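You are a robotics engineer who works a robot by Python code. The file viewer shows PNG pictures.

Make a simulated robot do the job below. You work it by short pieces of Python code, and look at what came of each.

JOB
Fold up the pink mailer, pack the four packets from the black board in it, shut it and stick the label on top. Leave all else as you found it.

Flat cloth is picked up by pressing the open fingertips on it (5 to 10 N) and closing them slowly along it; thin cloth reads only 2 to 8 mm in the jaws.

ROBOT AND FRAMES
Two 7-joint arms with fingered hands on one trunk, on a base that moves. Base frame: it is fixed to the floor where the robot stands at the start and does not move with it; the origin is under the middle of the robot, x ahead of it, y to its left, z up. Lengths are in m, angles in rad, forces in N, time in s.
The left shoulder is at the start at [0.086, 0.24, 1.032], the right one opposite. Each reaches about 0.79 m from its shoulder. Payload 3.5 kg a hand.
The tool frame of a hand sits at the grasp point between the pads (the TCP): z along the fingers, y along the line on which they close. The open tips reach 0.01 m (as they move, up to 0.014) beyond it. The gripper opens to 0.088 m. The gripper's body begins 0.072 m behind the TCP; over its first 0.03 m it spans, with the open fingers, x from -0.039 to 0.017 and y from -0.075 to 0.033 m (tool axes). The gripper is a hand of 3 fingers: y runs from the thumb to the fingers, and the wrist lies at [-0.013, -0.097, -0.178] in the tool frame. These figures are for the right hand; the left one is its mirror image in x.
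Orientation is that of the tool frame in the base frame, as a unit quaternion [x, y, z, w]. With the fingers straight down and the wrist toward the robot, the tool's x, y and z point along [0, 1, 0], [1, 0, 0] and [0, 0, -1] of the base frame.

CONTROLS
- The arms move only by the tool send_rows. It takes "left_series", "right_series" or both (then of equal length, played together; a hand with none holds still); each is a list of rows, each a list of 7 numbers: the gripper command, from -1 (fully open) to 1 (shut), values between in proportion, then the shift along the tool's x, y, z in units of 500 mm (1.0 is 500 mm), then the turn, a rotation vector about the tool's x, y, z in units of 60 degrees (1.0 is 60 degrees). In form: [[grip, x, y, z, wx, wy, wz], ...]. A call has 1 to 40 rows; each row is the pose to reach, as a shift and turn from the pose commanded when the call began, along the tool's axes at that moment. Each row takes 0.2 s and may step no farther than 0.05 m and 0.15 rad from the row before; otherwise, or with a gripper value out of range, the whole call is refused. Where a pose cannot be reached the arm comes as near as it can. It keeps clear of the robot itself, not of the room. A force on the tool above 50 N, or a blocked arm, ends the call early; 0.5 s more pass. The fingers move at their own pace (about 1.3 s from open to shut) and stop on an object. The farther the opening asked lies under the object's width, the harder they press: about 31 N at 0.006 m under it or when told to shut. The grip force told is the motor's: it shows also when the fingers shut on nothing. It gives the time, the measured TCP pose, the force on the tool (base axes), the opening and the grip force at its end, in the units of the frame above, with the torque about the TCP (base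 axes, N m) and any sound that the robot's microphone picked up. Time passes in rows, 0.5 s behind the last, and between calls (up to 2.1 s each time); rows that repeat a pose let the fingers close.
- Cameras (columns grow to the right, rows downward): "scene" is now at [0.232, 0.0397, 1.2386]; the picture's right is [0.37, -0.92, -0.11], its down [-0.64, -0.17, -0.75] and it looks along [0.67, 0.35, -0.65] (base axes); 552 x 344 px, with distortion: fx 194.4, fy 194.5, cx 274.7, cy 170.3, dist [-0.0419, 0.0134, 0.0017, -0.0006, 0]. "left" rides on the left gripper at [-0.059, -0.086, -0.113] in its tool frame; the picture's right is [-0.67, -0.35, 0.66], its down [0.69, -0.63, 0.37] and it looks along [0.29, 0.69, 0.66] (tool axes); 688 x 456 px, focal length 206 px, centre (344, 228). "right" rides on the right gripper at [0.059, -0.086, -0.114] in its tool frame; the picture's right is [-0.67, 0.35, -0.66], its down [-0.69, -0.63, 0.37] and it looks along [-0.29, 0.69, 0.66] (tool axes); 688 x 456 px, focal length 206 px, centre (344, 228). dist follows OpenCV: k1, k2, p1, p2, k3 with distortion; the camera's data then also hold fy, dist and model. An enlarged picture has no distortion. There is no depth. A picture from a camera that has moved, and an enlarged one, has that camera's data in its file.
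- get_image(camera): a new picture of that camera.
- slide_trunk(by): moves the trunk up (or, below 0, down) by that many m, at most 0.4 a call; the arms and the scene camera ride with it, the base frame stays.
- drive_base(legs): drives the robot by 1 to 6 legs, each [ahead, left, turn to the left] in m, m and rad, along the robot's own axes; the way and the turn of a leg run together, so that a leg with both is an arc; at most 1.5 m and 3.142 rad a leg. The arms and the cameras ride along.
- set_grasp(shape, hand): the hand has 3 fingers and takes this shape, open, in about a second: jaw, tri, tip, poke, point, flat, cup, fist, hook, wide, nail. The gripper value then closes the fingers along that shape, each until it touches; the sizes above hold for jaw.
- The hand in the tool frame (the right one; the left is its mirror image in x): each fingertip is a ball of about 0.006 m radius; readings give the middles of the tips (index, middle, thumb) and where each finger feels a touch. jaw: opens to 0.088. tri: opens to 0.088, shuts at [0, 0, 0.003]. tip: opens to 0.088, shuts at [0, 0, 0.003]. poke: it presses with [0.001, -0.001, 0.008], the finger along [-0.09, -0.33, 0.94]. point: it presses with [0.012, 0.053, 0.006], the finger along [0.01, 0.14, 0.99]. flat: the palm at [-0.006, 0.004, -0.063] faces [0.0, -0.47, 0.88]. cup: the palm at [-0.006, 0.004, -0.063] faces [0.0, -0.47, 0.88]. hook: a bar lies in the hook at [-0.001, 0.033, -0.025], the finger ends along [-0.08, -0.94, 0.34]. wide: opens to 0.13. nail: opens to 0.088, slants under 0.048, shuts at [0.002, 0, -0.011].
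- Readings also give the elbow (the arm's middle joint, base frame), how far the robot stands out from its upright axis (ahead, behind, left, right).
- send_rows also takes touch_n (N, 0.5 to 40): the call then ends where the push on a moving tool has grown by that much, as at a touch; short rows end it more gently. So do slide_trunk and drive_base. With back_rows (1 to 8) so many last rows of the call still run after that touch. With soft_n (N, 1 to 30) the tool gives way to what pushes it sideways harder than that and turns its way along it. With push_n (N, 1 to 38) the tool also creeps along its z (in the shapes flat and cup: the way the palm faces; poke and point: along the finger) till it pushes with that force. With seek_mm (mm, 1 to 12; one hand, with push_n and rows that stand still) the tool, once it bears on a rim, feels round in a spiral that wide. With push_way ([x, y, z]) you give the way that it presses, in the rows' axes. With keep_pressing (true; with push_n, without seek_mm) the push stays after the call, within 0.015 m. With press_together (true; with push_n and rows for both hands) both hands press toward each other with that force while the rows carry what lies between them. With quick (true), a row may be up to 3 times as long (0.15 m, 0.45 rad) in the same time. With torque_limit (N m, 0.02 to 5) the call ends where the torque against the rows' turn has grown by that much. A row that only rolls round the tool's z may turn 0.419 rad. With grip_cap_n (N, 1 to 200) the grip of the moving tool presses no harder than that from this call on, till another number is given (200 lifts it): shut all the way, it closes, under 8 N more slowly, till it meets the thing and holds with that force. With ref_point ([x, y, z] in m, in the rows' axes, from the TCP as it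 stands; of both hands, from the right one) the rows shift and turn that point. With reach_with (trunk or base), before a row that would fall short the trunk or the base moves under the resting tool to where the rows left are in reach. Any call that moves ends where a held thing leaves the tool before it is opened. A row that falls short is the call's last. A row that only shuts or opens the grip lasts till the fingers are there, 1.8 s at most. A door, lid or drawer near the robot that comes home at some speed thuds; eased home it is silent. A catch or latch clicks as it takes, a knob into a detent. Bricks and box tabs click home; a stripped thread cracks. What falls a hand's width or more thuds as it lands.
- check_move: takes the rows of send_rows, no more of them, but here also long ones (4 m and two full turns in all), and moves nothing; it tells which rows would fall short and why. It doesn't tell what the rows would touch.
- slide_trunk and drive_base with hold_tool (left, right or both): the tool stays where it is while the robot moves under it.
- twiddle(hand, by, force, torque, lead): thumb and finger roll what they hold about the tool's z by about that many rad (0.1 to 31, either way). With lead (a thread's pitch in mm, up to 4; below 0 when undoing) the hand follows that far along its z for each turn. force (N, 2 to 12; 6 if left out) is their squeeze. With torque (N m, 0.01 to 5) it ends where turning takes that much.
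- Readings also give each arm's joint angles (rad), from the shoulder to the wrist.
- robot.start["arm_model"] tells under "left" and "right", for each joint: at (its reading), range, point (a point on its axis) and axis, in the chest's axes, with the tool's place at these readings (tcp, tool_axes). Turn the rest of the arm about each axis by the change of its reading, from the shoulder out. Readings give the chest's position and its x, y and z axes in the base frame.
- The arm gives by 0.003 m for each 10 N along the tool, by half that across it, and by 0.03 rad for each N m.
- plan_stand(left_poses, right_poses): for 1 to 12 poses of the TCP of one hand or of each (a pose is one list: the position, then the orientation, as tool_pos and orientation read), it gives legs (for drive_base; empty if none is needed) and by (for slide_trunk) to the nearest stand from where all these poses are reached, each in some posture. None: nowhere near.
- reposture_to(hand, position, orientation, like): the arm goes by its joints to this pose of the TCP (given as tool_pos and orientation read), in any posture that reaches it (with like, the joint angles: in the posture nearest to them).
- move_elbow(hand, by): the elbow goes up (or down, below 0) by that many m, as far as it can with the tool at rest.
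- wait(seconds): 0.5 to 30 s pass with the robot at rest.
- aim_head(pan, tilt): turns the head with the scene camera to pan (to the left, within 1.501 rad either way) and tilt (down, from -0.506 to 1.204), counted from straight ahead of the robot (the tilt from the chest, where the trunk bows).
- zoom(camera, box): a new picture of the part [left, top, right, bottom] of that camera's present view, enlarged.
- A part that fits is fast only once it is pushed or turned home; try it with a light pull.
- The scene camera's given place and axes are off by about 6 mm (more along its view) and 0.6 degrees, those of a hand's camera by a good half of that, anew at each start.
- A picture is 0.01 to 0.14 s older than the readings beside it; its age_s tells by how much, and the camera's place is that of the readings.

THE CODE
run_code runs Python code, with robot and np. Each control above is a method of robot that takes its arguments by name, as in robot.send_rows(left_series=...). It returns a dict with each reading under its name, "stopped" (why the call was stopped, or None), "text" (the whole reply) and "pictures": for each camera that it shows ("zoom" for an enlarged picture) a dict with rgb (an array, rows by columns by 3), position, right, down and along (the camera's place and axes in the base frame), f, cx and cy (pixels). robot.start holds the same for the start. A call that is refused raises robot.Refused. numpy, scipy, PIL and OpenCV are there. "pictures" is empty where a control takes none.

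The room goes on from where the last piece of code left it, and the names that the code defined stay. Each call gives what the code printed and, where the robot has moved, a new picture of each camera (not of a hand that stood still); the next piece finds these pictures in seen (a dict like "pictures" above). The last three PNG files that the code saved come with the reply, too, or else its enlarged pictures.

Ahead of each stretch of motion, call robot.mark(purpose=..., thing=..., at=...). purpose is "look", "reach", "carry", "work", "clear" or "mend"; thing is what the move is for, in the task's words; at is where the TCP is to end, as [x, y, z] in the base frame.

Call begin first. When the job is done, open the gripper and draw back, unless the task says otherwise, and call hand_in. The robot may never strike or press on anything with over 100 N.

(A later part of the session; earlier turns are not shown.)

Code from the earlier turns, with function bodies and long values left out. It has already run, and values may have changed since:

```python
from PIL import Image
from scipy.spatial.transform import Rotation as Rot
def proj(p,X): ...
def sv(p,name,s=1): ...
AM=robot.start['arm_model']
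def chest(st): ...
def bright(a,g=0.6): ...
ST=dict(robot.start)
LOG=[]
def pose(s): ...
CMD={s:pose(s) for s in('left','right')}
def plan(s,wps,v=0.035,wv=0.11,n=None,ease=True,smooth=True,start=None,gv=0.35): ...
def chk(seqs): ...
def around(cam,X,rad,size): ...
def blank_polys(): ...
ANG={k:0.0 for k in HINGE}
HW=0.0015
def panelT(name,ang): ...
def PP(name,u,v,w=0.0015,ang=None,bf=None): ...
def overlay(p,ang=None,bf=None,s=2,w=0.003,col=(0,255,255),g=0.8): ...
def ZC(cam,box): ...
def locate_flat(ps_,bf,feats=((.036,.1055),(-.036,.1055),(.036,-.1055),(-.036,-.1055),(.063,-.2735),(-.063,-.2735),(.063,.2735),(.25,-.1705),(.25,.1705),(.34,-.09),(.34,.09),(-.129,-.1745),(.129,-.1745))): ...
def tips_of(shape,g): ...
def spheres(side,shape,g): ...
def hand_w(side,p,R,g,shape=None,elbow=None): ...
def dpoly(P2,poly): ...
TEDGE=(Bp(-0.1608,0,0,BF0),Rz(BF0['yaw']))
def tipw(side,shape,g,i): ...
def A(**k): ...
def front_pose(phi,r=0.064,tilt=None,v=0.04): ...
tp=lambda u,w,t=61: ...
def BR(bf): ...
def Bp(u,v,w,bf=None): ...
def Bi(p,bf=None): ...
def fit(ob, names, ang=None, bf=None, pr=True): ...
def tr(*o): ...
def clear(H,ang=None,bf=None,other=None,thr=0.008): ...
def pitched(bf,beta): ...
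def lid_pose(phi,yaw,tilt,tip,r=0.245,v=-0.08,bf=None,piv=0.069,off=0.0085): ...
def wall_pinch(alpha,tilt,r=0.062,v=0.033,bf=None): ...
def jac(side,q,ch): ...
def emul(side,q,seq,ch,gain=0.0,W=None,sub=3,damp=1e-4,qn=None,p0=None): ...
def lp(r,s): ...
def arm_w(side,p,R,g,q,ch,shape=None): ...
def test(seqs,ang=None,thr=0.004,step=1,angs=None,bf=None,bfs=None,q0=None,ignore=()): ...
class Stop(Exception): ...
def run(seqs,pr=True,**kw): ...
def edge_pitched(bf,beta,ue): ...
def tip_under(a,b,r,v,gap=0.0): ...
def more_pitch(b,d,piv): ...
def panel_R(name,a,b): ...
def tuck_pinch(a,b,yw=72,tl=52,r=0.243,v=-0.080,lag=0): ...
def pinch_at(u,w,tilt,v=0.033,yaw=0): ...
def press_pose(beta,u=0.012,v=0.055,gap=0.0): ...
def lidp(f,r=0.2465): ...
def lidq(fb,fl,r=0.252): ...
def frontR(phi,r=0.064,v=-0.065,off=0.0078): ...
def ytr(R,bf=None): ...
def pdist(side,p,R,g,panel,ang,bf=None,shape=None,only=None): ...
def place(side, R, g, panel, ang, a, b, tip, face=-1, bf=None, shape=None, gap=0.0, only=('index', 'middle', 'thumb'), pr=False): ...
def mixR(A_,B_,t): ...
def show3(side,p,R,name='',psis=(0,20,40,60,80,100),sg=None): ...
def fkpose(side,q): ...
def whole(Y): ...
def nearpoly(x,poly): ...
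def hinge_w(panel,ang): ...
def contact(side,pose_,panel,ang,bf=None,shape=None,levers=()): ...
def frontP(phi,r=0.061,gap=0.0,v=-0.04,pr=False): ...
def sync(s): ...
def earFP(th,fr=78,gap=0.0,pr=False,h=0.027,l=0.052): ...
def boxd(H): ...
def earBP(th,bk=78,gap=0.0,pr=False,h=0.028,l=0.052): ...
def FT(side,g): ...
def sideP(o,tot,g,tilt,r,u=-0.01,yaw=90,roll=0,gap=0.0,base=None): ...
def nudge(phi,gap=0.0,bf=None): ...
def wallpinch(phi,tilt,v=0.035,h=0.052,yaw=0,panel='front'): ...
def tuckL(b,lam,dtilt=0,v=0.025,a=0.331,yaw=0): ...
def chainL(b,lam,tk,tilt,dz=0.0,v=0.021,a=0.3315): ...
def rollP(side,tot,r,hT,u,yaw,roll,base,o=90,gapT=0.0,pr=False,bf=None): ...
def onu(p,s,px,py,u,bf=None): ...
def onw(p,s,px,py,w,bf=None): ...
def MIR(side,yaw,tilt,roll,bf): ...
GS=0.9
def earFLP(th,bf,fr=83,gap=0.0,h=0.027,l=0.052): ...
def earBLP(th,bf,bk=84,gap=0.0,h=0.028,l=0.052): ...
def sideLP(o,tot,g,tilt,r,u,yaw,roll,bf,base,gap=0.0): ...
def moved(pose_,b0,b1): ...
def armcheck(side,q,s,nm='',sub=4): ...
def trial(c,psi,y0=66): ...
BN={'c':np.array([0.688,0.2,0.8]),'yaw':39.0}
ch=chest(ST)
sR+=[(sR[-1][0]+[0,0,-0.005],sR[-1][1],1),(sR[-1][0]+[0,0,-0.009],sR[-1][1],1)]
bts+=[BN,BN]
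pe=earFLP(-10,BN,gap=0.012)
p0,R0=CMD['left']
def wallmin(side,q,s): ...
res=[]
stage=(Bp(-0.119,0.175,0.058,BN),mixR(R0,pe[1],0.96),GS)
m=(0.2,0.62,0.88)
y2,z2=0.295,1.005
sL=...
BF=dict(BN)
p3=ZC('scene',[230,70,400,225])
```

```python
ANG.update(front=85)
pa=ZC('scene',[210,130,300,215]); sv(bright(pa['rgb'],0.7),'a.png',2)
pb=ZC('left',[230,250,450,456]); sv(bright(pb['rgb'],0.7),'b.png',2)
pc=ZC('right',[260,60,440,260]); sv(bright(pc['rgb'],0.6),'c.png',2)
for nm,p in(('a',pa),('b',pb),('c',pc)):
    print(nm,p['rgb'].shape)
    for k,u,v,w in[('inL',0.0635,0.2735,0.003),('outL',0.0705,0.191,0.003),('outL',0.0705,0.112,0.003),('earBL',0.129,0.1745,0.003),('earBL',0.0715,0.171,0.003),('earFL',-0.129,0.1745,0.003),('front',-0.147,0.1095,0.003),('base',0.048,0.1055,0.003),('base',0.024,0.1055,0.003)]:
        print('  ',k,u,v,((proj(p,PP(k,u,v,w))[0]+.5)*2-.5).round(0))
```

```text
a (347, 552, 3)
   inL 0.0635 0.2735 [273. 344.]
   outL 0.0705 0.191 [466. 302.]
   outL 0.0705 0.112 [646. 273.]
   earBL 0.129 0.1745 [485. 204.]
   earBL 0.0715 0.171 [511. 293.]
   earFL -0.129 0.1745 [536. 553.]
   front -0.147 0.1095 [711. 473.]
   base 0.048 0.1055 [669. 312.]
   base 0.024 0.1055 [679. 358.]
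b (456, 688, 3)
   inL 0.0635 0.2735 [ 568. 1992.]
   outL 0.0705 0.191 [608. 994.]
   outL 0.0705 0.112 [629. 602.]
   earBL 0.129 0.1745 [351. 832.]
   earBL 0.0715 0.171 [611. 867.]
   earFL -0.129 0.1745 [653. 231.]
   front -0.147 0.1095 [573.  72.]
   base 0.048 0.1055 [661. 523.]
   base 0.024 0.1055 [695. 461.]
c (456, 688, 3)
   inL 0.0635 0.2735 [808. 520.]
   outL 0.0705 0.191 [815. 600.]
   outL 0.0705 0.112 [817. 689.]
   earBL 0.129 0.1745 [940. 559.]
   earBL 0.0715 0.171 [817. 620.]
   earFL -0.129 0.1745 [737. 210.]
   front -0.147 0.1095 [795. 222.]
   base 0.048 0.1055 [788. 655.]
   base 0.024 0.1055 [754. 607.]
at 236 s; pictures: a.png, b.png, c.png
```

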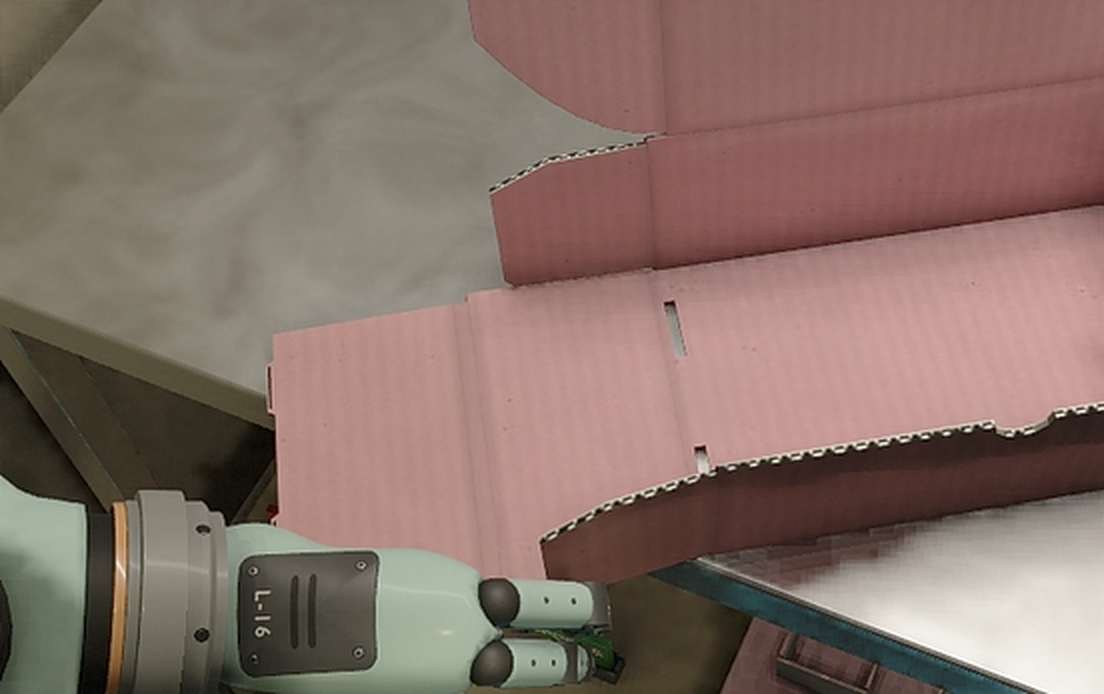

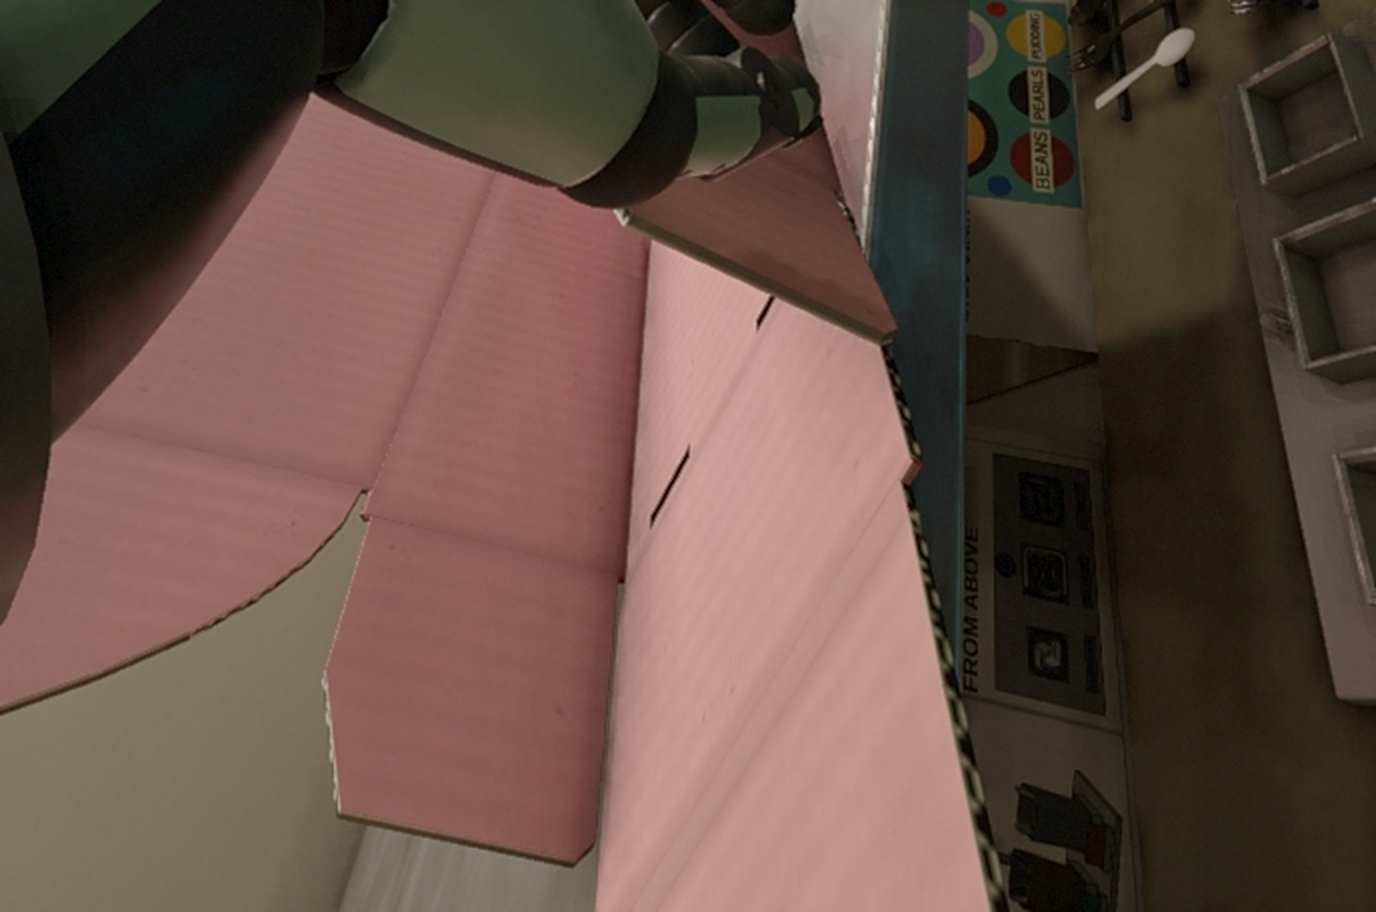

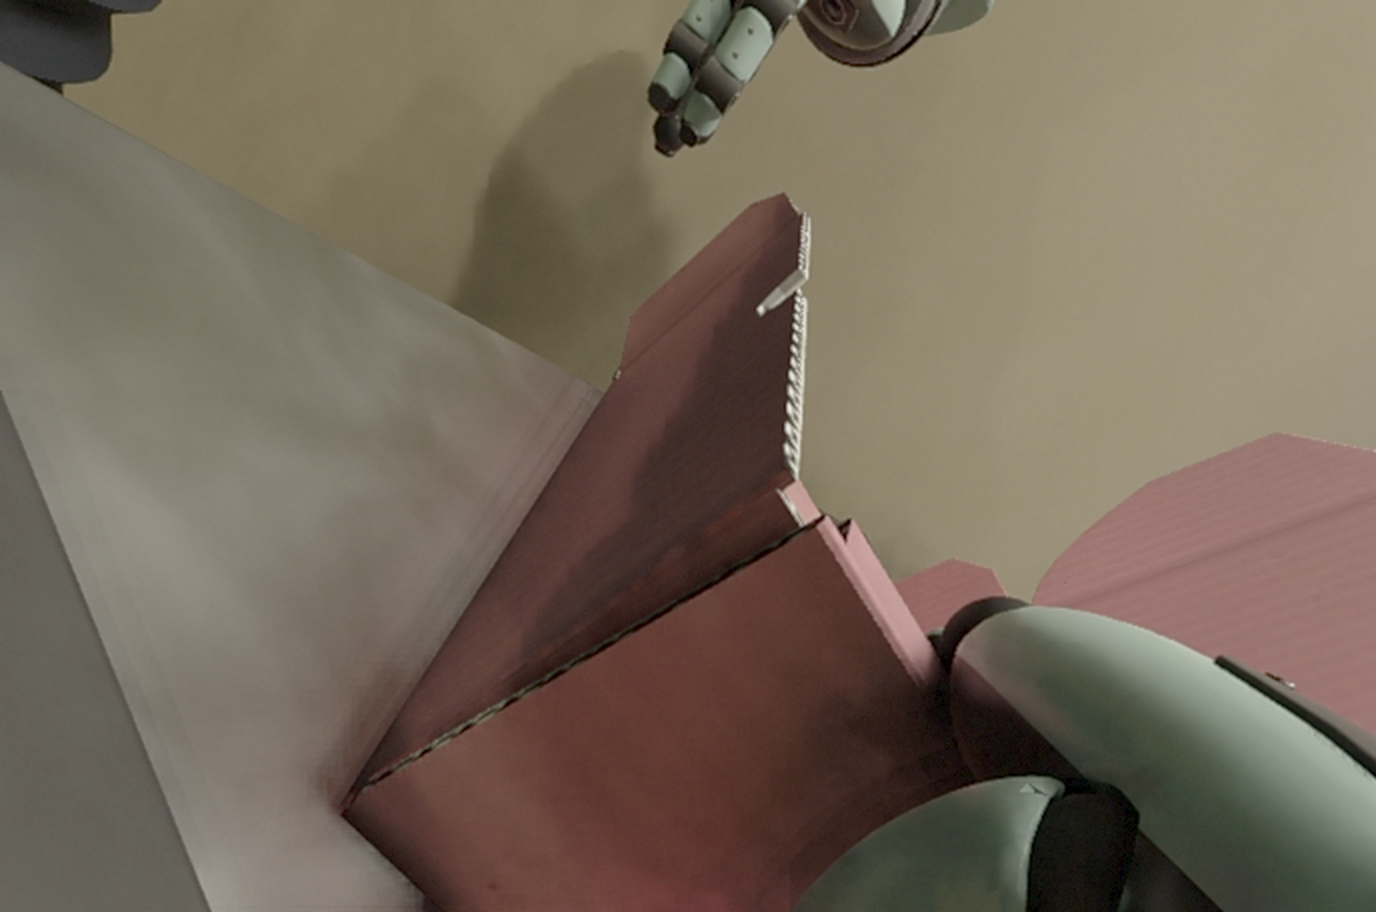

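```python
T_=0.003
ob=[(pa,2,'inL',0.0635,0.2735,T_,274,335),(pa,2,'outL',0.0705,0.191,T_,468,295),(pa,2,'earBL',0.129,0.1745,T_,491,194),(pa,2,'base',0.048,0.1055,T_,670,302),(pa,2,'base',0.024,0.1055,T_,680,357),(pa,2,'earFL',-0.129,0.1745,T_,543,538),(pa,2,'back',0.1465,0.1095,T_,647,143),
(pb,2,'earBL',0.129,0.1745,T_,339,814),(pb,2,'base',0.048,0.1055,T_,652,523),(pb,2,'base',0.024,0.1055,T_,689,451),(pb,2,'back',0.1465,0.1095,T_,366,517),(pb,2,'earFL',-0.129,0.1745,T_,626,224),(pb,2,'earFL',-0.075,0.1745,T_,884,342),(pb,2,'outL',-0.0705,0.191,T_,906,483),
(pc,2,'base',-0.0705,-0.1135,0,342,812),(pc,2,'front',-0.147,-0.1095,0,785,475),(pc,2,'earBL',0.129,0.1745,T_,950,560)]
a1,b1=fit(ob,['x','y','yaw','front','back','earFL','earBL'])
a2,b2=fit(ob,['x','y','z','yaw','roll','pitch','front','back','earFL','earBL','outL'])
print(Bi(pose('right')[0],b2))
```

```text
{'front': 86.4, 'back': 84.7, 'earFL': -12.1, 'earBL': 1.2} {'c': array([0.6913, 0.1998, 0.8   ]), 'yaw': np.float64(38.5965)} res mm [2.4 1.4 3.1 2.1 2.8 2.8 0.8 4.8 1.7 3.8 3.2 4.3 5.3 3.4 1.8 1.  4. ]
{'front': 85.2, 'back': 85.7, 'earFL': -11.0, 'earBL': -0.5, 'outL': -1.2} {'c': array([0.6902, 0.2002, 0.8011]), 'yaw': np.float64(38.7418), 'roll': np.float64(1.0025), 'pitch': np.float64(0.7228)} res mm [0.8 0.6 0.6 1.2 3.1 1.3 0.5 0.6 0.6 3.5 0.3 0.9 0.4 1.7 1.6 0.2 0.4]
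[-0.0226 -0.1108  0.0186]
at 236 s; pictures: none, as the robot has not moved
```

```python
ANG.update({k:float(a2[k]) for k in('front','back','earFL','earBL')});ANG['lid']=-6
BFt=dict(b2);BF={'c':np.array([0.6902,0.2004,0.8]),'yaw':38.74}
ch=chest(ST)
fr,bk=85.2,85.7
ths=[0,20,40,60,80,100,120,136,152]
keys=[earFLP(-11,BF,fr=fr,gap=0.004)]+[earFLP(t,BF,fr=fr) for t in ths]
sA=plan('left',keys,v=0.016,wv=0.08);sA+=[sA[-1]]
def angseq(seq,panel,lo,hi,base):
    out=[]
    for p,R,g in seq:
        best=None
        for t in np.arange(lo,hi,1.0):
            a=dict(base);a[panel]=t
            d=pdist('left',p,R,g,panel,a,BF)[0]
            X=Bi(p,BF)
            if best is None or abs(d)<best[0]-1e-4: best=(abs(d),t)
        out.append(best[1])
    return out
for t in ths: 
    x=earFLP(t,BF,fr=fr);print(t,Bi(x[0]).round(3),contact('left',x,'earFL',A(earFL=t),levers=('earFL','front')),clear(hand_w('left',*x),A(earFL=t),thr=0.005))
for t in [-3]+ths: 
    x=earBLP(t,BF,bk=bk);print(t,Bi(x[0]).round(3),contact('left',x,'earBL',A(earBL=t,earFL=85),levers=('earBL','back')),clear(hand_w('left',*x),A(earBL=t,earFL=85),thr=0.005))
```

```text
0 [-0.085  0.166  0.026] middle2[6] at [-0.099  0.156] N [1.   0.   0.08] levers [0.047, 0.03] {'middle2-earFL': 0, 'thumb2-earFL': 4}
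20 [-0.069  0.165  0.028] middle2[6] at [-0.099  0.156] N [ 0.94 -0.34  0.08] levers [0.047, 0.029] {'middle1-earFL': 3, 'middle2-earFL': 0}
40 [-0.054  0.16   0.03 ] middle2[6] at [-0.1    0.157] N [ 0.76 -0.64  0.06] levers [0.048, 0.023] {'middle1-earFL': 0, 'middle2-earFL': 0}
60 [-0.041  0.15   0.032] middle1[6] at [-0.135  0.161] N [ 0.5  -0.87  0.04] levers [0.051, 0.033] {'middle1-earFL': 0, 'middle2-earFL': 0}
80 [-0.031  0.134  0.033] middle2[6] at [-0.1    0.161] N [ 0.17 -0.98  0.01] levers [0.051, 0.005] {'index2-earFL': 3, 'middle1-earFL': 0, 'middle2-earFL': 0}
100 [-0.026  0.117  0.034] index2[6] at [-0.101  0.148] N [-0.17 -0.98 -0.01] levers [0.039, -0.006] {'index1-earFL': 2, 'index2-earFL': 0, 'middle1-earFL': 3, 'middle2-earFL': 0}
120 [-0.027  0.102  0.034] index2[6] at [-0.102  0.151] N [-0.5  -0.87 -0.04] levers [0.041, -0.017] {'index1-earFL': 3, 'index2-earFL': 0, 'middle2-earFL': 5}
136 [-0.03   0.09   0.034] index2[6] at [-0.103  0.154] N [-0.72 -0.69 -0.06] levers [0.044, -0.024] {'index1-earFL': 4, 'index2-earFL': 0}
152 [-0.038  0.078  0.033] index2[6] at [-0.103  0.157] N [-0.88 -0.47 -0.07] levers [0.047, -0.03] {'index1-earFL': 4, 'index2-earFL': 0}
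-3 [0.087 0.167 0.028] thumb2[5] at [0.092 0.174] N [-0.92 -0.38  0.07] levers [0.059, 0.021] {'index1-earBL': 2, 'index2-earBL': 3, 'thumb2-earBL': 0}
0 [0.083 0.168 0.028] thumb2[5] at [0.092 0.174] N [-0.89 -0.46  0.07] levers [0.058, 0.021] {'index1-earBL': 1, 'index2-earBL': 2, 'thumb2-earBL': 0}
20 [0.065 0.168 0.029] index1[5] at [0.135 0.164] N [-0.87 -0.45 -0.19] levers [0.052, 0.061] {'index1-earBL': 0, 'index2-earBL': 0}
40 [0.049 0.163 0.031] index1[6] at [0.132 0.163] N [-0.76 -0.64  0.06] levers [0.053, 0.048] {'index1-earBL': 0, 'index2-earBL': 0}
60 [0.035 0.151 0.032] index1[6] at [0.132 0.164] N [-0.5  -0.87  0.04] levers [0.055, 0.032] {'index1-earBL': 0, 'index2-earBL': 0}
80 [0.025 0.135 0.033] index2[6] at [0.1  0.16] N [-0.17 -0.98  0.01] levers [0.051, 0.005] {'index1-earBL': 0, 'index2-earBL': 0}
100 [0.022 0.116 0.033] index2[6] at [0.1   0.161] N [ 0.17 -0.98 -0.01] levers [0.052, -0.005] {'index1-earBL': 3, 'index2-earBL': 0, 'middle1-earBL': 4, 'middle2-earBL': 1}
120 [0.023 0.101 0.033] middle2[6] at [0.101 0.149] N [ 0.5  -0.87 -0.04] levers [0.04, -0.016] {'index2-earBL': 4, 'middle1-earBL': 4, 'middle2-earBL': 0}
136 [0.027 0.09  0.033] middle2[6] at [0.102 0.151] N [ 0.72 -0.69 -0.05] levers [0.042, -0.024] {'middle1-earBL': 5, 'middle2-earBL': 0}
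152 [0.034 0.079 0.032] middle2[6] at [0.102 0.154] N [ 0.88 -0.47 -0.07] levers [0.045, -0.029] {'middle2-earBL': 0}
at 236 s; pictures: none, as the robot has not moved
```

```python
sA=plan('left',[earFLP(-11,BF,fr=fr,gap=0.005)],n=4)
sB=plan('left',[earFLP(t,BF,fr=fr) for t in [0,20,40,60,80,100,120,136,152]],v=0.016,wv=0.08,start=sA[-1][:2]);sB+=[sB[-1]]
rb=MIR('left',72,35,5,BF)
sC=plan('left',[earFLP(125,BF,fr=fr,gap=0.001),earFLP(95,BF,fr=fr,gap=0.003),(Bp(-0.01,0.165,0.034),MIR('left',85,38,2,BF),GS),(Bp(0.04,0.196,0.033),rb,GS)],v=0.03,start=sB[-1][:2])
sL=sA+sB+sC
print(len(sA),len(sB),len(sC))
# right hand: level the box and press
pR,RR=CMD['right'];piv=Bp(0,-0.112,0);M=Rot.from_rotvec(BR(BF)[:,0]*np.radians(-1.4)).as_matrix()
pR1=piv+M@(pR-piv)+[0,0,-0.007];sR=plan('right',[(pR1,M@RR,1)],n=3)
angs=[A(earFL=-11)]*len(sA)+[A(earFL=160)]*len(sB)+[A(earFL=80)]*len(sC)
Q=test({'left':sL},angs=angs,thr=0.006,ignore=('earFL',))
armcheck('left',np.array(ST['left_joint angles']),sL);chk({'left':sL,'right':sR});
```

```text
4 13 8
near: {}
  left n 25 end q [ 0.42  0.68 -0.47  1.62  1.96 -0.76 -0.83] elbow [0.17 0.48 0.94] limit margin 0.37 j 4 max dq 0.1 elb zmin 0.92
    [ 0.42  0.67 -0.47  1.6   1.97 -0.77 -0.84] elb [0.17 0.48 0.94] margin 0.39 4 wall (np.float64(0.067), 'forearm', 24) table 0.037 dq 0.1
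check: 25 every row is in reach
left fingertips at the last pose, as now bent (base frame): [[0.604, 0.367, 0.835], [0.612, 0.378, 0.833], [0.594, 0.378, 0.826]]
right fingertips at the last pose, as now bent (base frame): [[0.734, 0.102, 0.805], [0.744, 0.111, 0.809], [0.747, 0.093, 0.805]]
at 236 s; pictures: scene
```

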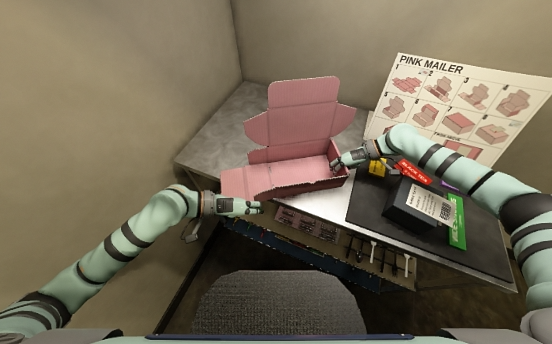

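```python
robot.mark(purpose='work',thing='front-left ear of the pink mailer',at=sB[-1][0].tolist())
r=run({'left':sL,'right':sR})
ANG.update(earFL=85)
p3=ZC('scene',[210,110,370,225]); Image.fromarray(overlay(p3,s=2)).save('box.png')
```

```text
t 242.4 stopped: None
  left [0.5987, 0.3757, 0.8336] F [-0.5, -0.8, -0.1] M [-0.03, 0.01, 0.03] w 0.0059 0.0 elb [0.171, 0.4782, 0.9406] q [0.41, 0.66, -0.46, 1.62, 1.95, -0.77, -0.82]
  right [0.7429, 0.0988, 0.8195] F [0.2, -2.0, 23.5] M [-0.17, 0.1, -0.11] w 0.005 31.1 elb [0.6394, -0.2387, 1.0445] q [0.8, 0.97, -0.89, 1.4, 2.41, -1.19, -1.25]
  | right_touch: [[0.0044, 0.0033, 0.002], [-0.0075, 0.0055, 0.0018], [-0.0009, -0.0045, 0.0025]]
  | left joints allow a turn about the tool's z of: [3.84, -0.175]
  | right joints allow a turn about the tool's z of: [0.698, -3.142]
  | stops so far: 1
  !! off right [ 0.0023 -0.0019  0.0163] 0.011
at 242 s; pictures: scene, left, box.png
```

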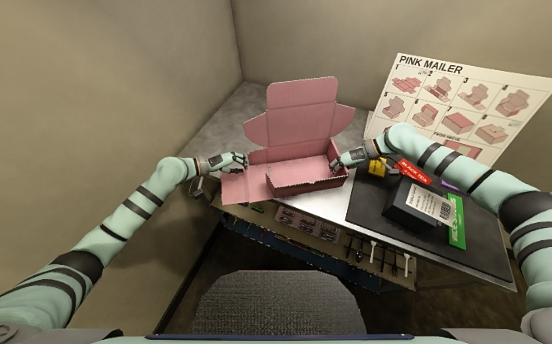

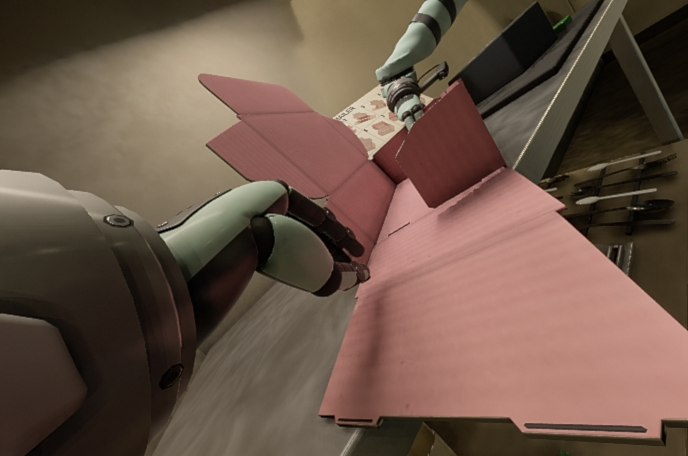

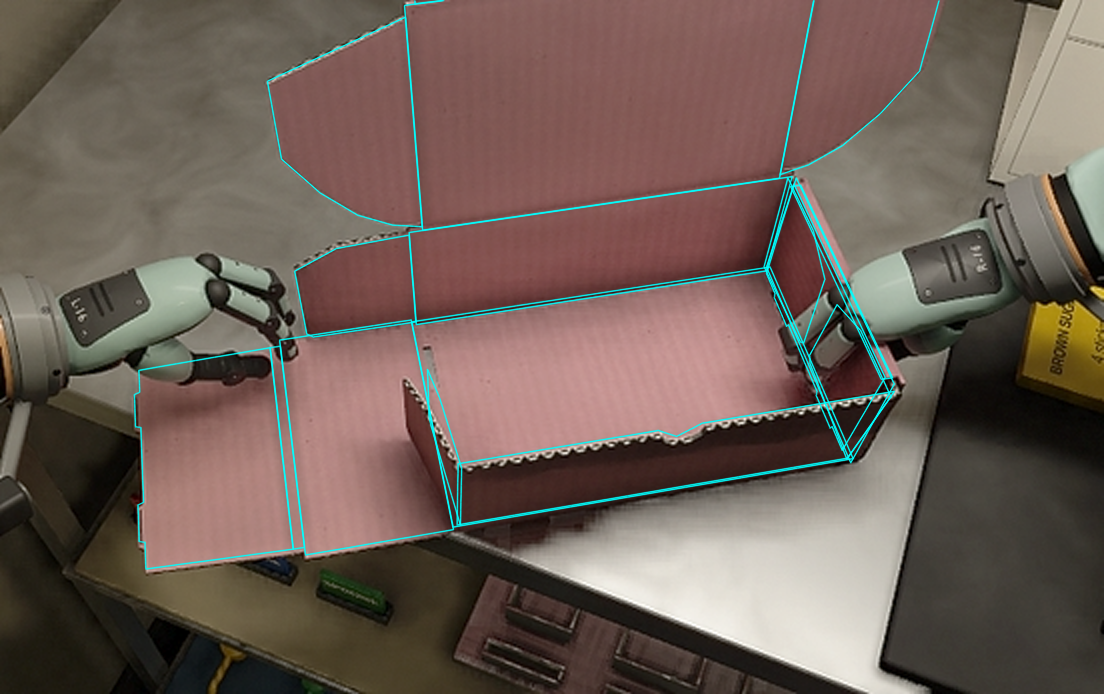

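```python
pb=ZC('left',[350,60,570,240]); sv(bright(pb['rgb'],0.7),'b.png',2)
pa=ZC('scene',[235,140,300,205]); sv(bright(pa['rgb'],0.7),'a.png',2)
for nm,p in(('a',pa),('b',pb)):
    for k,u,v,w in[('earFL',-0.129,0.1745,0),('earFL',-0.075,0.1745,0),('earFL',-0.0715,0.171,0),('earFL',-0.142,0.15,0),('front',-0.147,0.1095,0),('front',-0.069,0.1095,0),('outL',-0.0705,0.191,0.003),('base',0.048,0.1055,0.003)]:
        print(nm,k,u,v,((proj(p,PP(k,u,v,w,A(earFL=73)))[0]+.5)*2-.5).round(0))
```

```text
a earFL -0.129 0.1745 [519. 349.]
a earFL -0.075 0.1745 [526. 434.]
a earFL -0.0715 0.171 [531. 448.]
a earFL -0.142 0.15 [556. 396.]
a front -0.147 0.1095 [630. 510.]
a front -0.069 0.1095 [628. 619.]
a outL -0.0705 0.191 [355. 663.]
a base 0.048 0.1055 [574. 294.]
b earFL -0.129 0.1745 [353. 503.]
b earFL -0.075 0.1745 [528. 766.]
b earFL -0.0715 0.171 [558. 771.]
b earFL -0.142 0.15 [443. 328.]
b front -0.147 0.1095 [684.  92.]
b front -0.069 0.1095 [930. 551.]
b outL -0.0705 0.191 [1210.  750.]
b base 0.048 0.1055 [326. 889.]
at 242 s; pictures: b.png, a.png
```

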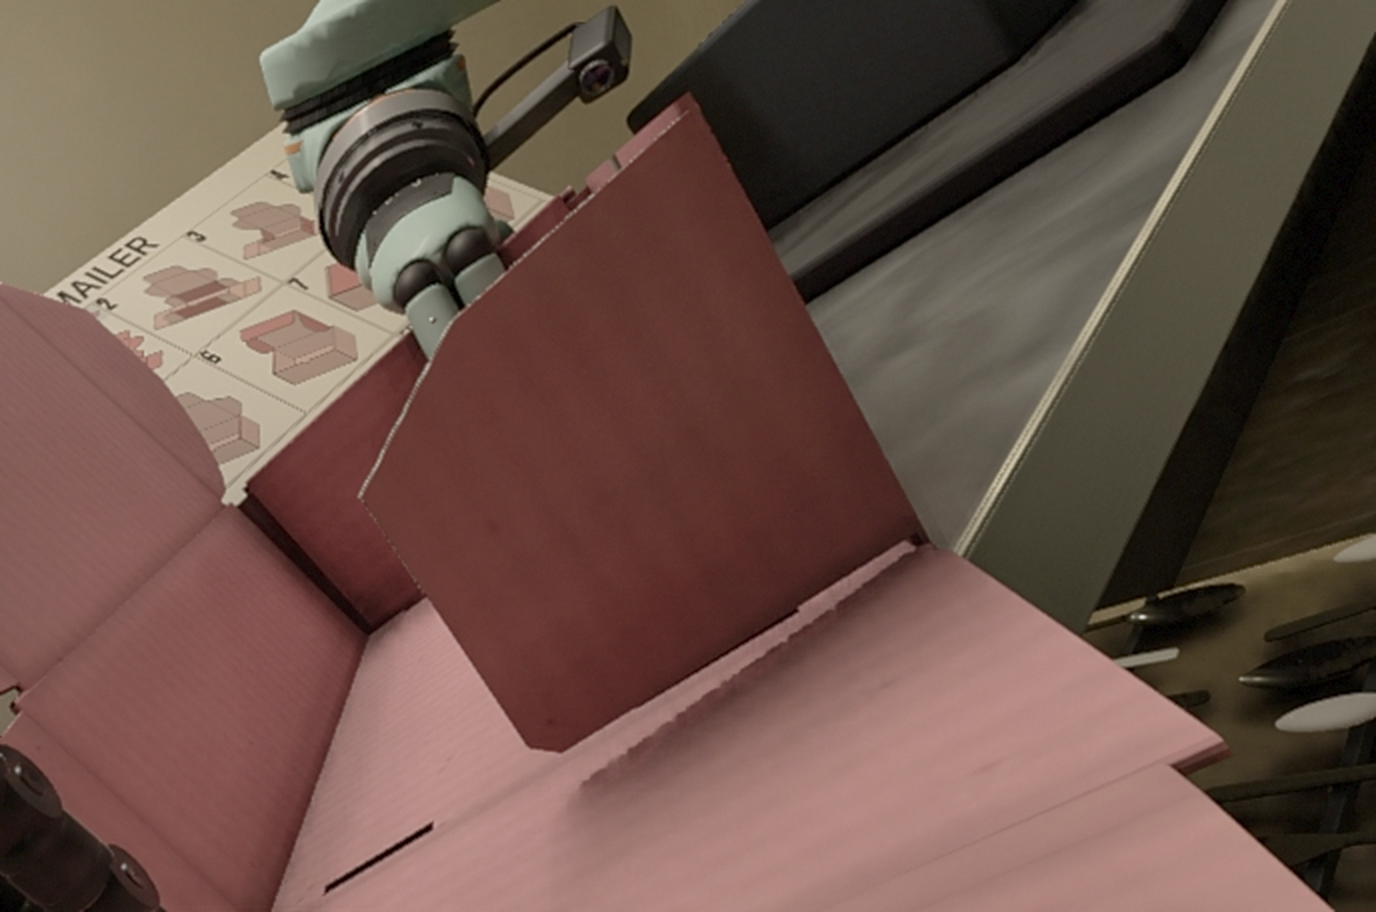

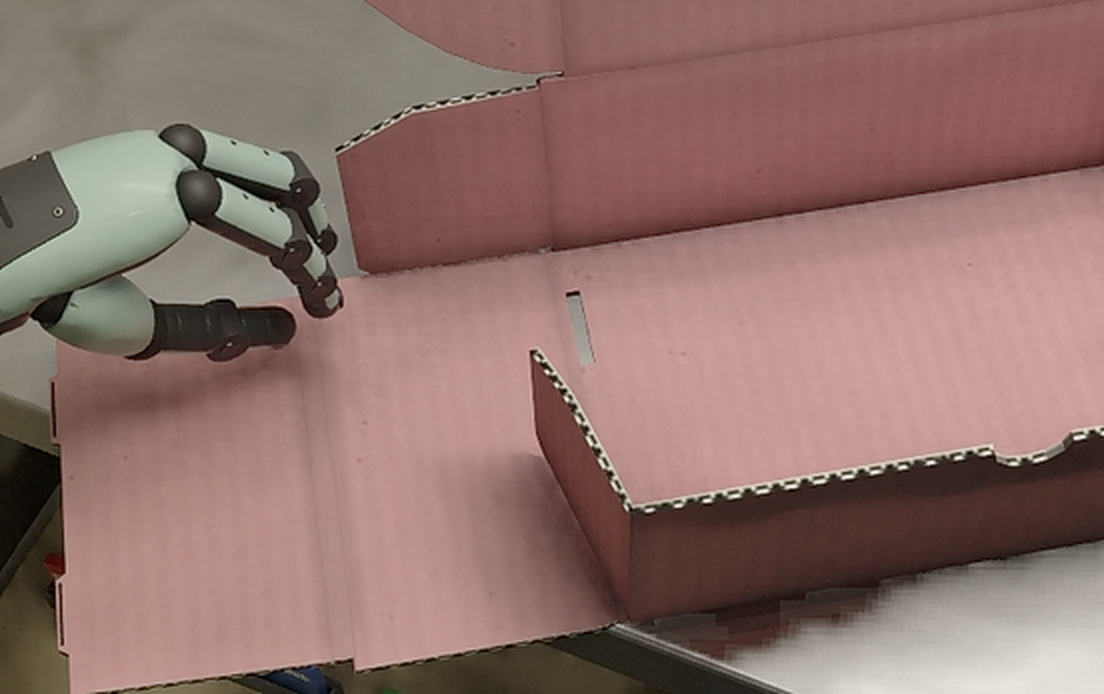

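```python
ob=[(pb,2,'earFL',-0.129,0.1745,0,361,496),(pb,2,'earFL',-0.075,0.1745,0,529,748),(pb,2,'earFL',-0.142,0.15,0,455,322),(pb,2,'outL',-0.0705,0.191,T_,1226,745),(pb,2,'base',0.048,0.1055,T_,326,889),(pb,2,'base',0.024,0.1055,T_,432,826),
(pa,2,'earFL',-0.129,0.1745,0,531,351),(pa,2,'front',-0.147,0.1095,HW,630,510),(pa,2,'outL',-0.0705,0.191,T_,356,668),(pa,2,'base',0.048,0.1055,T_,573,291),(pa,2,'earBL',0.129,0.1745,T_,339,154),(pa,2,'back',0.1465,0.1095,T_,540,85),(pa,2,'inL',0.0635,0.2735,T_,57,340)]
a2,b2=fit(ob,['x','y','z','yaw','front','back','earFL','earBL','outL'],ang=A(earFL=75))
for l in LOG[-40:]:
    pass
```

```text
{'front': 84.8, 'back': 84.2, 'earFL': 75.8, 'earBL': -1.0, 'outL': -0.3} {'c': array([0.6896, 0.1996, 0.7998]), 'yaw': np.float64(38.8569)} res mm [0.7 1.4 1.  0.5 1.2 2.5 0.5 0.5 0.3 2.1 1.1 0.  0.7]
at 242 s; pictures: none, as the robot has not moved
```

```python
BF={'c':np.array([0.6896,0.1997,0.8]),'yaw':38.85};ANG.update(front=84.8,back=84.6,earFL=76,earBL=-1)
bk=84.6
for t in (-1,10,20,140,152,160):
    x=earBLP(t,BF,bk=bk);print(t,Bi(x[0]).round(3),clear(hand_w('left',*x),A(earBL=t),thr=0.008))
x0=earBLP(-1,BF,bk=bk,gap=0.004)
sA=plan('left',[(Bp(0.072,0.199,0.031),mixR(CMD['left'][1],x0[1],0.6),GS),(Bp(0.093,0.19,0.029),x0[1],GS),x0],v=0.016)
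for x in sA: print(Bi(x[0]).round(3),clear(hand_w('left',*x),ANG,thr=0.008))
base=A(earFL=90,earBL=90)
KL=[(0,0,-1,54,0.068,-0.025,66,0),(8,10,-1,54,0.068,-0.024,67,0),(20,10,-1,53,0.067,-0.022,68,0),(35,10,-1,51,0.067,-0.02,71,0),(50,10,-1,49,0.066,-0.018,74,0),(65,10,-1,46,0.065,-0.016,78,0),(80,10,-1,43,0.064,-0.014,82,0),(91,15,-1,41,0.063,-0.013,85,-2),(91,35,-1,39,0.062,-0.012,86,-3),(91,55,-1,36,0.06,-0.012,87,-5),(90,79,-0.85,30,0.058,-0.012,88,-6),(90,90,-0.78,27,0.057,-0.012,88,-6)]
for k in KL:
    x,an=sideLP(*k,BF,base);print(k[:2],Bi(x[0]).round(3),contact('left',x,'inL',an,levers=('outL','inL')),clear(hand_w('left',*x),an,thr=0.008))
```

```text
-1 [0.085 0.168 0.028] {'index1-earBL': 0, 'index2-earBL': 2, 'thumb2-earBL': 0}
10 [0.075 0.169 0.029] {'index1-earBL': 0, 'index2-earBL': 0, 'thumb2-earBL': 3}
20 [0.066 0.168 0.03 ] {'index1-earBL': 0, 'index2-earBL': 0, 'thumb2-earBL': 6}
140 [0.029 0.087 0.034] {'index2-earBL': 8, 'middle1-earBL': 5, 'middle2-earBL': 0}
152 [0.034 0.079 0.033] {'middle1-earBL': 6, 'middle2-earBL': 0}
160 [0.039 0.073 0.033] {'middle1-earBL': 5, 'middle2-earBL': 0}
[0.046 0.198 0.033] {}
[0.059 0.2   0.032] {}
[0.072 0.199 0.031] {'index2-earBL': 8}
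[0.086 0.194 0.03 ] {'index1-earBL': 8, 'index2-earBL': 7}
[0.095 0.187 0.029] {}
[0.092 0.174 0.028] {}
[0.089 0.168 0.027] {'index1-earBL': 5, 'index2-earBL': 6, 'thumb2-earBL': 4}
(0, 0) [-0.04   0.293 -0.055] index2[1] at [-0.043  0.276] N [ 0.   -0.74  0.67] levers [0.11, 0.053] {'index1-inL': 2, 'index2-inL': 0, 'middle2-inL': 1}
(8, 10) [-0.038  0.293 -0.015] index2[3] at [-0.038  0.276] N [ 0.   -0.36  0.93] levers [0.162, 0.079] {'index1-inL': 6, 'index2-inL': 0, 'middle2-inL': 2}
(20, 10) [-0.036  0.283  0.018] index2[3] at [-0.035  0.276] N [ 0.   -0.52  0.85] levers [0.163, 0.079] {'index1-inL': 7, 'index2-inL': 0, 'middle2-inL': 2}
(35, 10) [-0.033  0.265  0.055] index2[6] at [-0.027  0.263] N [ 0.   -0.71  0.71] levers [0.149, 0.066] {'index2-inL': 0, 'middle2-inL': 2}
(50, 10) [-0.029  0.239  0.084] index2[6] at [-0.025  0.262] N [ 0.   -0.87  0.5 ] levers [0.149, 0.065] {'index2-inL': 0, 'middle2-inL': 2}
(65, 10) [-0.026  0.207  0.106] index2[6] at [-0.023  0.262] N [ 0.   -0.97  0.26] levers [0.148, 0.065] {'index2-inL': 0, 'middle2-inL': 1}
(80, 10) [-0.021  0.171  0.118] index2[6] at [-0.021  0.261] N [ 0. -1.  0.] levers [0.148, 0.064] {'index2-inL': 0, 'middle2-inL': 1}
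(91, 15) [-0.017  0.139  0.119] index2[6] at [-0.02  0.26] N [ 0.   -0.96 -0.28] levers [0.145, 0.063] {'index2-inL': 0, 'middle2-inL': 0}
(91, 35) [-0.015  0.118  0.112] index2[6] at [-0.019  0.259] N [ 0.   -0.81 -0.59] levers [0.132, 0.062] {'index2-inL': 0, 'middle2-inL': 0}
(91, 55) [-0.014  0.104  0.099] index2[6] at [-0.019  0.256] N [ 0.   -0.56 -0.83] levers [0.11, 0.059] {'index2-inL': 0, 'middle2-inL': 1}
(90, 79) [-0.013  0.094  0.083] index2[6] at [-0.019  0.255] N [ 0.   -0.19 -0.98] levers [0.077, 0.058] {'index2-inL': 0, 'middle2-inL': 1}
(90, 90) [-0.014  0.092  0.075] index2[6] at [-0.019  0.254] N [ 0. -0. -1.] levers [0.061, 0.057] {'index2-inL': 0, 'middle2-inL': 1}
at 242 s; pictures: none, as the robot has not moved
```

```python
sB=plan('left',[earBLP(t,BF,bk=bk) for t in [10,25,40,60,80,100,120,140,158]],v=0.016,wv=0.08,start=sA[-1][:2]);sB+=[sB[-1]]
k0=(0,0,-1,54,0.066,-0.025,66,0);xu=sideLP(*k0,BF,base,gap=0.005)[0];Ru=xu[1];print(Bi(xu[0]))
sC=plan('left',[earBLP(130,BF,bk=bk,gap=0.001),earBLP(98,BF,bk=bk,gap=0.003),(Bp(0.012,0.19,0.037),MIR('left',72,44,0,BF),GS),(Bp(-0.015,0.275,0.03),MIR('left',68,49,0,BF),0.2),(Bp(-0.036,0.325,-0.01),Ru,-0.7),(Bp(-0.044,0.325,-0.05),Ru,-1),xu],v=0.033,start=sB[-1][:2])
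sL=sA+sB+sC;print(len(sA),len(sB),len(sC))
for x in sC: print(Bi(x[0]).round(3),round(x[2],2),clear(hand_w('left',*x),A(earBL=82),thr=0.012))
angs=[A()]*len(sA)+[A(earBL=165)]*len(sB)+[A(earBL=82)]*len(sC)
Q=test({'left':sL},angs=angs,thr=0.006,ignore=('earBL',))
armcheck('left',np.array(ST['left_joint angles']),sL);chk({'left':sL});
```

```text
[-0.0396  0.2908 -0.0633]
7 12 13
[0.031 0.084 0.033] 0.9 {'thumb1-earFL': 8, 'middle1-earBL': 8, 'thumb1-earBL': -7, 'thumb2-earBL': -9, 'palm-earBL': 6}
[0.023 0.111 0.034] 0.9 {'index1-earBL': -1, 'index2-earBL': 2, 'middle1-earBL': -8, 'middle2-earBL': -4, 'thumb2-earBL': -7}
[0.019 0.144 0.035] 0.9 {'index1-earBL': 11, 'index2-earBL': 10}
[0.015 0.176 0.037] 0.9 {}
[0.008 0.207 0.037] 0.76 {}
[-0.003  0.24   0.035] 0.51 {'thumb2-inL': 10}
[-0.013  0.27   0.031] 0.26 {'thumb2-inL': 5}
[-0.022  0.294  0.023] -0.07 {}
[-0.03   0.315  0.007] -0.41 {}
[-0.037  0.326 -0.014] -0.74 {}
[-0.044  0.326 -0.048] -0.97 {}
[-0.042  0.305 -0.061] -1.0 {}
[-0.04   0.291 -0.063] -1.0 {'index1-inL': 6, 'index2-inL': 6, 'middle1-inL': 9, 'middle2-inL': 8}
near: {'l:thumb2-inL': (5, 25), 'l:index1-inL': (6, 31), 'l:index2-inL': (6, 31)}
  left n 32 end q [-0.03  0.38 -0.07  1.39  2.53 -1.2  -1.65] elbow [0.08 0.37 0.88] limit margin 0.28 j 5 max dq 0.13 elb zmin 0.88
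    [-0.02  0.38 -0.07  1.37  2.53 -1.21 -1.65] elb [0.08 0.37 0.88] margin 0.27 5 wall (np.float64(0.039), 'wrist', 28) table 0.042 dq 0.13
check: 32 every row is in reach
left fingertips at the last pose, as now bent (base frame): [[0.48, 0.39, 0.742], [0.487, 0.402, 0.741], [0.472, 0.399, 0.728]]
at 242 s; pictures: scene
```

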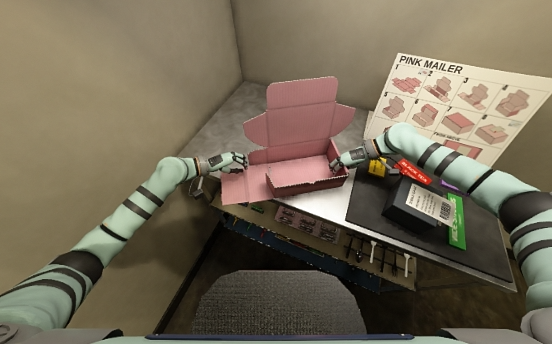

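```python
sC=plan('left',[earBLP(130,BF,bk=bk,gap=0.001),earBLP(98,BF,bk=bk,gap=0.003),(Bp(0.012,0.19,0.039),MIR('left',72,44,0,BF),GS),(Bp(-0.015,0.277,0.036),MIR('left',68,49,0,BF),0.3),(Bp(-0.036,0.325,-0.008),Ru,-0.7),(Bp(-0.044,0.325,-0.05),Ru,-1),xu],v=0.033,start=sB[-1][:2])
sL=sA+sB+sC
print(min(min(clear(hand_w('left',*x),A(earBL=82),thr=0.03).get(k,99) for k in('thumb2-inL','thumb1-inL','thumb2-outL')) for x in sC))
robot.mark(purpose='work',thing='back-left ear of the pink mailer',at=sB[-1][0].tolist())
r=run({'left':sL})
ANG.update(earBL=82)
p3=ZC('scene',[200,110,360,235]); Image.fromarray(overlay(p3,s=2)).save('box.png')
```

```text
11
t 249.4 stopped: None
  left [0.4767, 0.3967, 0.7388] F [-0.3, -0.2, 0.5] M [0.01, -0.01, -0.01] w 0.0814 0.2 elb [0.0779, 0.3653, 0.881] q [-0.04, 0.38, -0.08, 1.41, 2.52, -1.18, -1.64]
  right [0.7425, 0.0992, 0.8194] F [-0.5, -0.9, 23.3] M [-0.19, 0.19, -0.07] w 0.0049 31.4 elb [0.6427, -0.2365, 1.0447] q [0.81, 0.97, -0.89, 1.4, 2.41, -1.2, -1.25]
  | right_touch: [[0.0044, 0.0031, 0.0024], [-0.0067, 0.0054, 0.0021], [-0.0018, -0.0046, 0.0015]]
  | left joints allow a turn about the tool's z of: [6.283, -2.269]
  | stops so far: 1
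  !! off left [ 0.0003 -0.0047  0.0021] 0.012
at 249 s; pictures: scene, left, box.png
```

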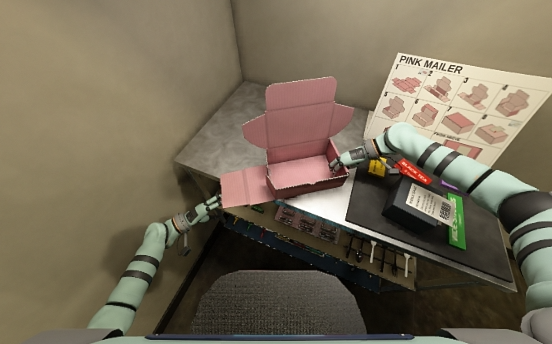

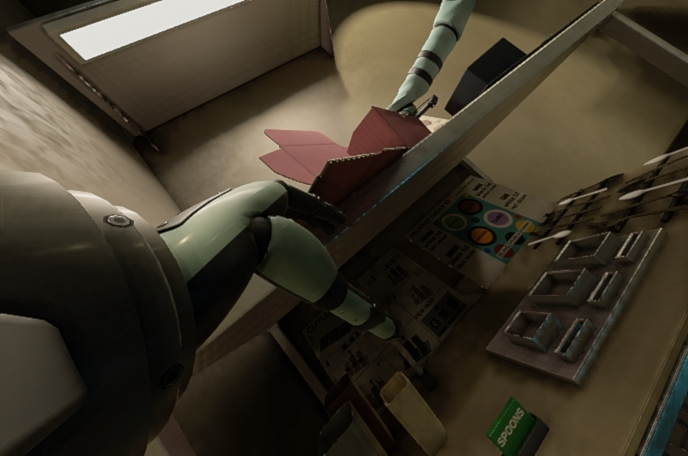

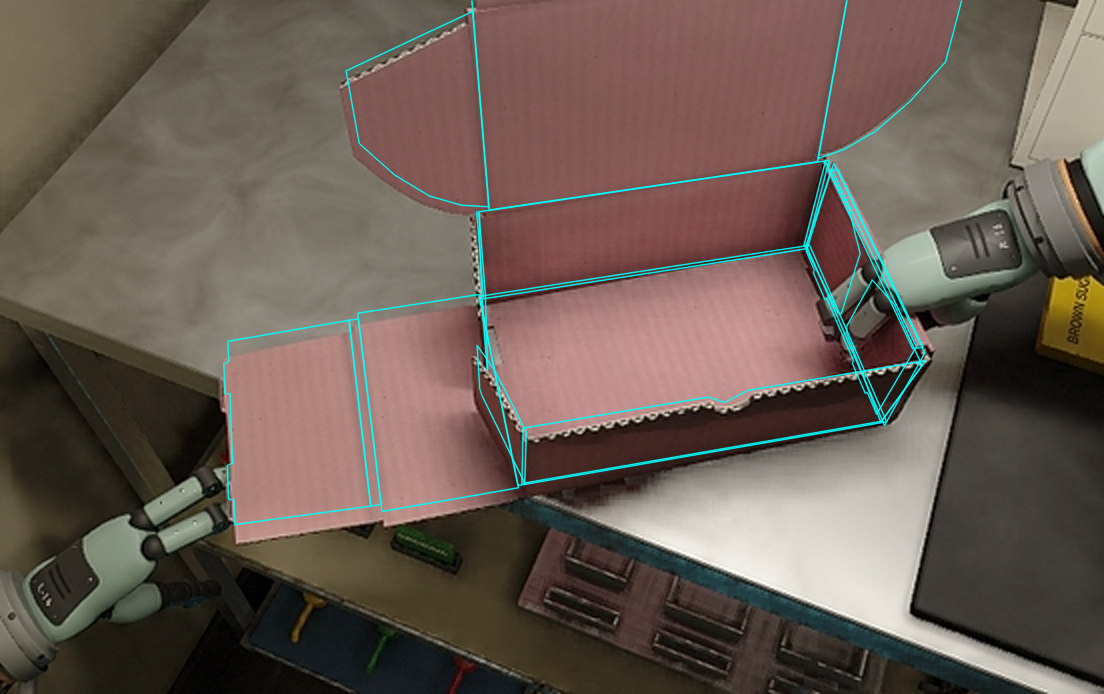

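```python
pa=ZC('scene',[212,135,312,215]); sv(bright(pa['rgb'],0.7),'a.png',2)
pb=ZC('left',[250,90,450,240]); sv(bright(pb['rgb'],0.6),'b.png',2)
bt=dict(BF);bt['yaw']=40.4;bt['c']=BF['c']+BR(BF)@[-0.003,0,0]
for nm,p in(('a',pa),('b',pb)):
    for k,u,v,w in[('earFL',-0.129,0.1745,0),('earBL',0.129,0.1745,0),('front',-0.147,0.1095,0),('outL',-0.0705,0.191,0.003),('outL',0.0705,0.191,0.003),('inL',-0.0635,0.2735,0.003),('inL',0.0635,0.2735,0.003),('dustL',0.25,0.1705,0.003),('lid',0.28,0.102,0.003)]:
        print(nm,k,u,v,((proj(p,PP(k,u,v,w,ANG,bt))[0]+.5)*2-.5).round(0))
```

```text
a earFL -0.129 0.1745 [588. 340.]
a earBL 0.129 0.1745 [594. 284.]
a front -0.147 0.1095 [676. 475.]
a outL -0.0705 0.191 [450. 603.]
a outL 0.0705 0.191 [401. 288.]
a inL -0.0635 0.2735 [217. 629.]
a inL 0.0635 0.2735 [196. 337.]
a dustL 0.25 0.1705 [380. -93.]
a lid 0.28 0.102 [ 578. -208.]
b earFL -0.129 0.1745 [677. 382.]
b earBL 0.129 0.1745 [646. 451.]
b front -0.147 0.1095 [833. 101.]
b outL -0.0705 0.191 [893. 371.]
b outL 0.0705 0.191 [529. 858.]
b inL -0.0635 0.2735 [568. 443.]
b inL 0.0635 0.2735 [258. 982.]
b dustL 0.25 0.1705 [145. 432.]
b lid 0.28 0.102 [267. 370.]
at 249 s; pictures: a.png, b.png
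```

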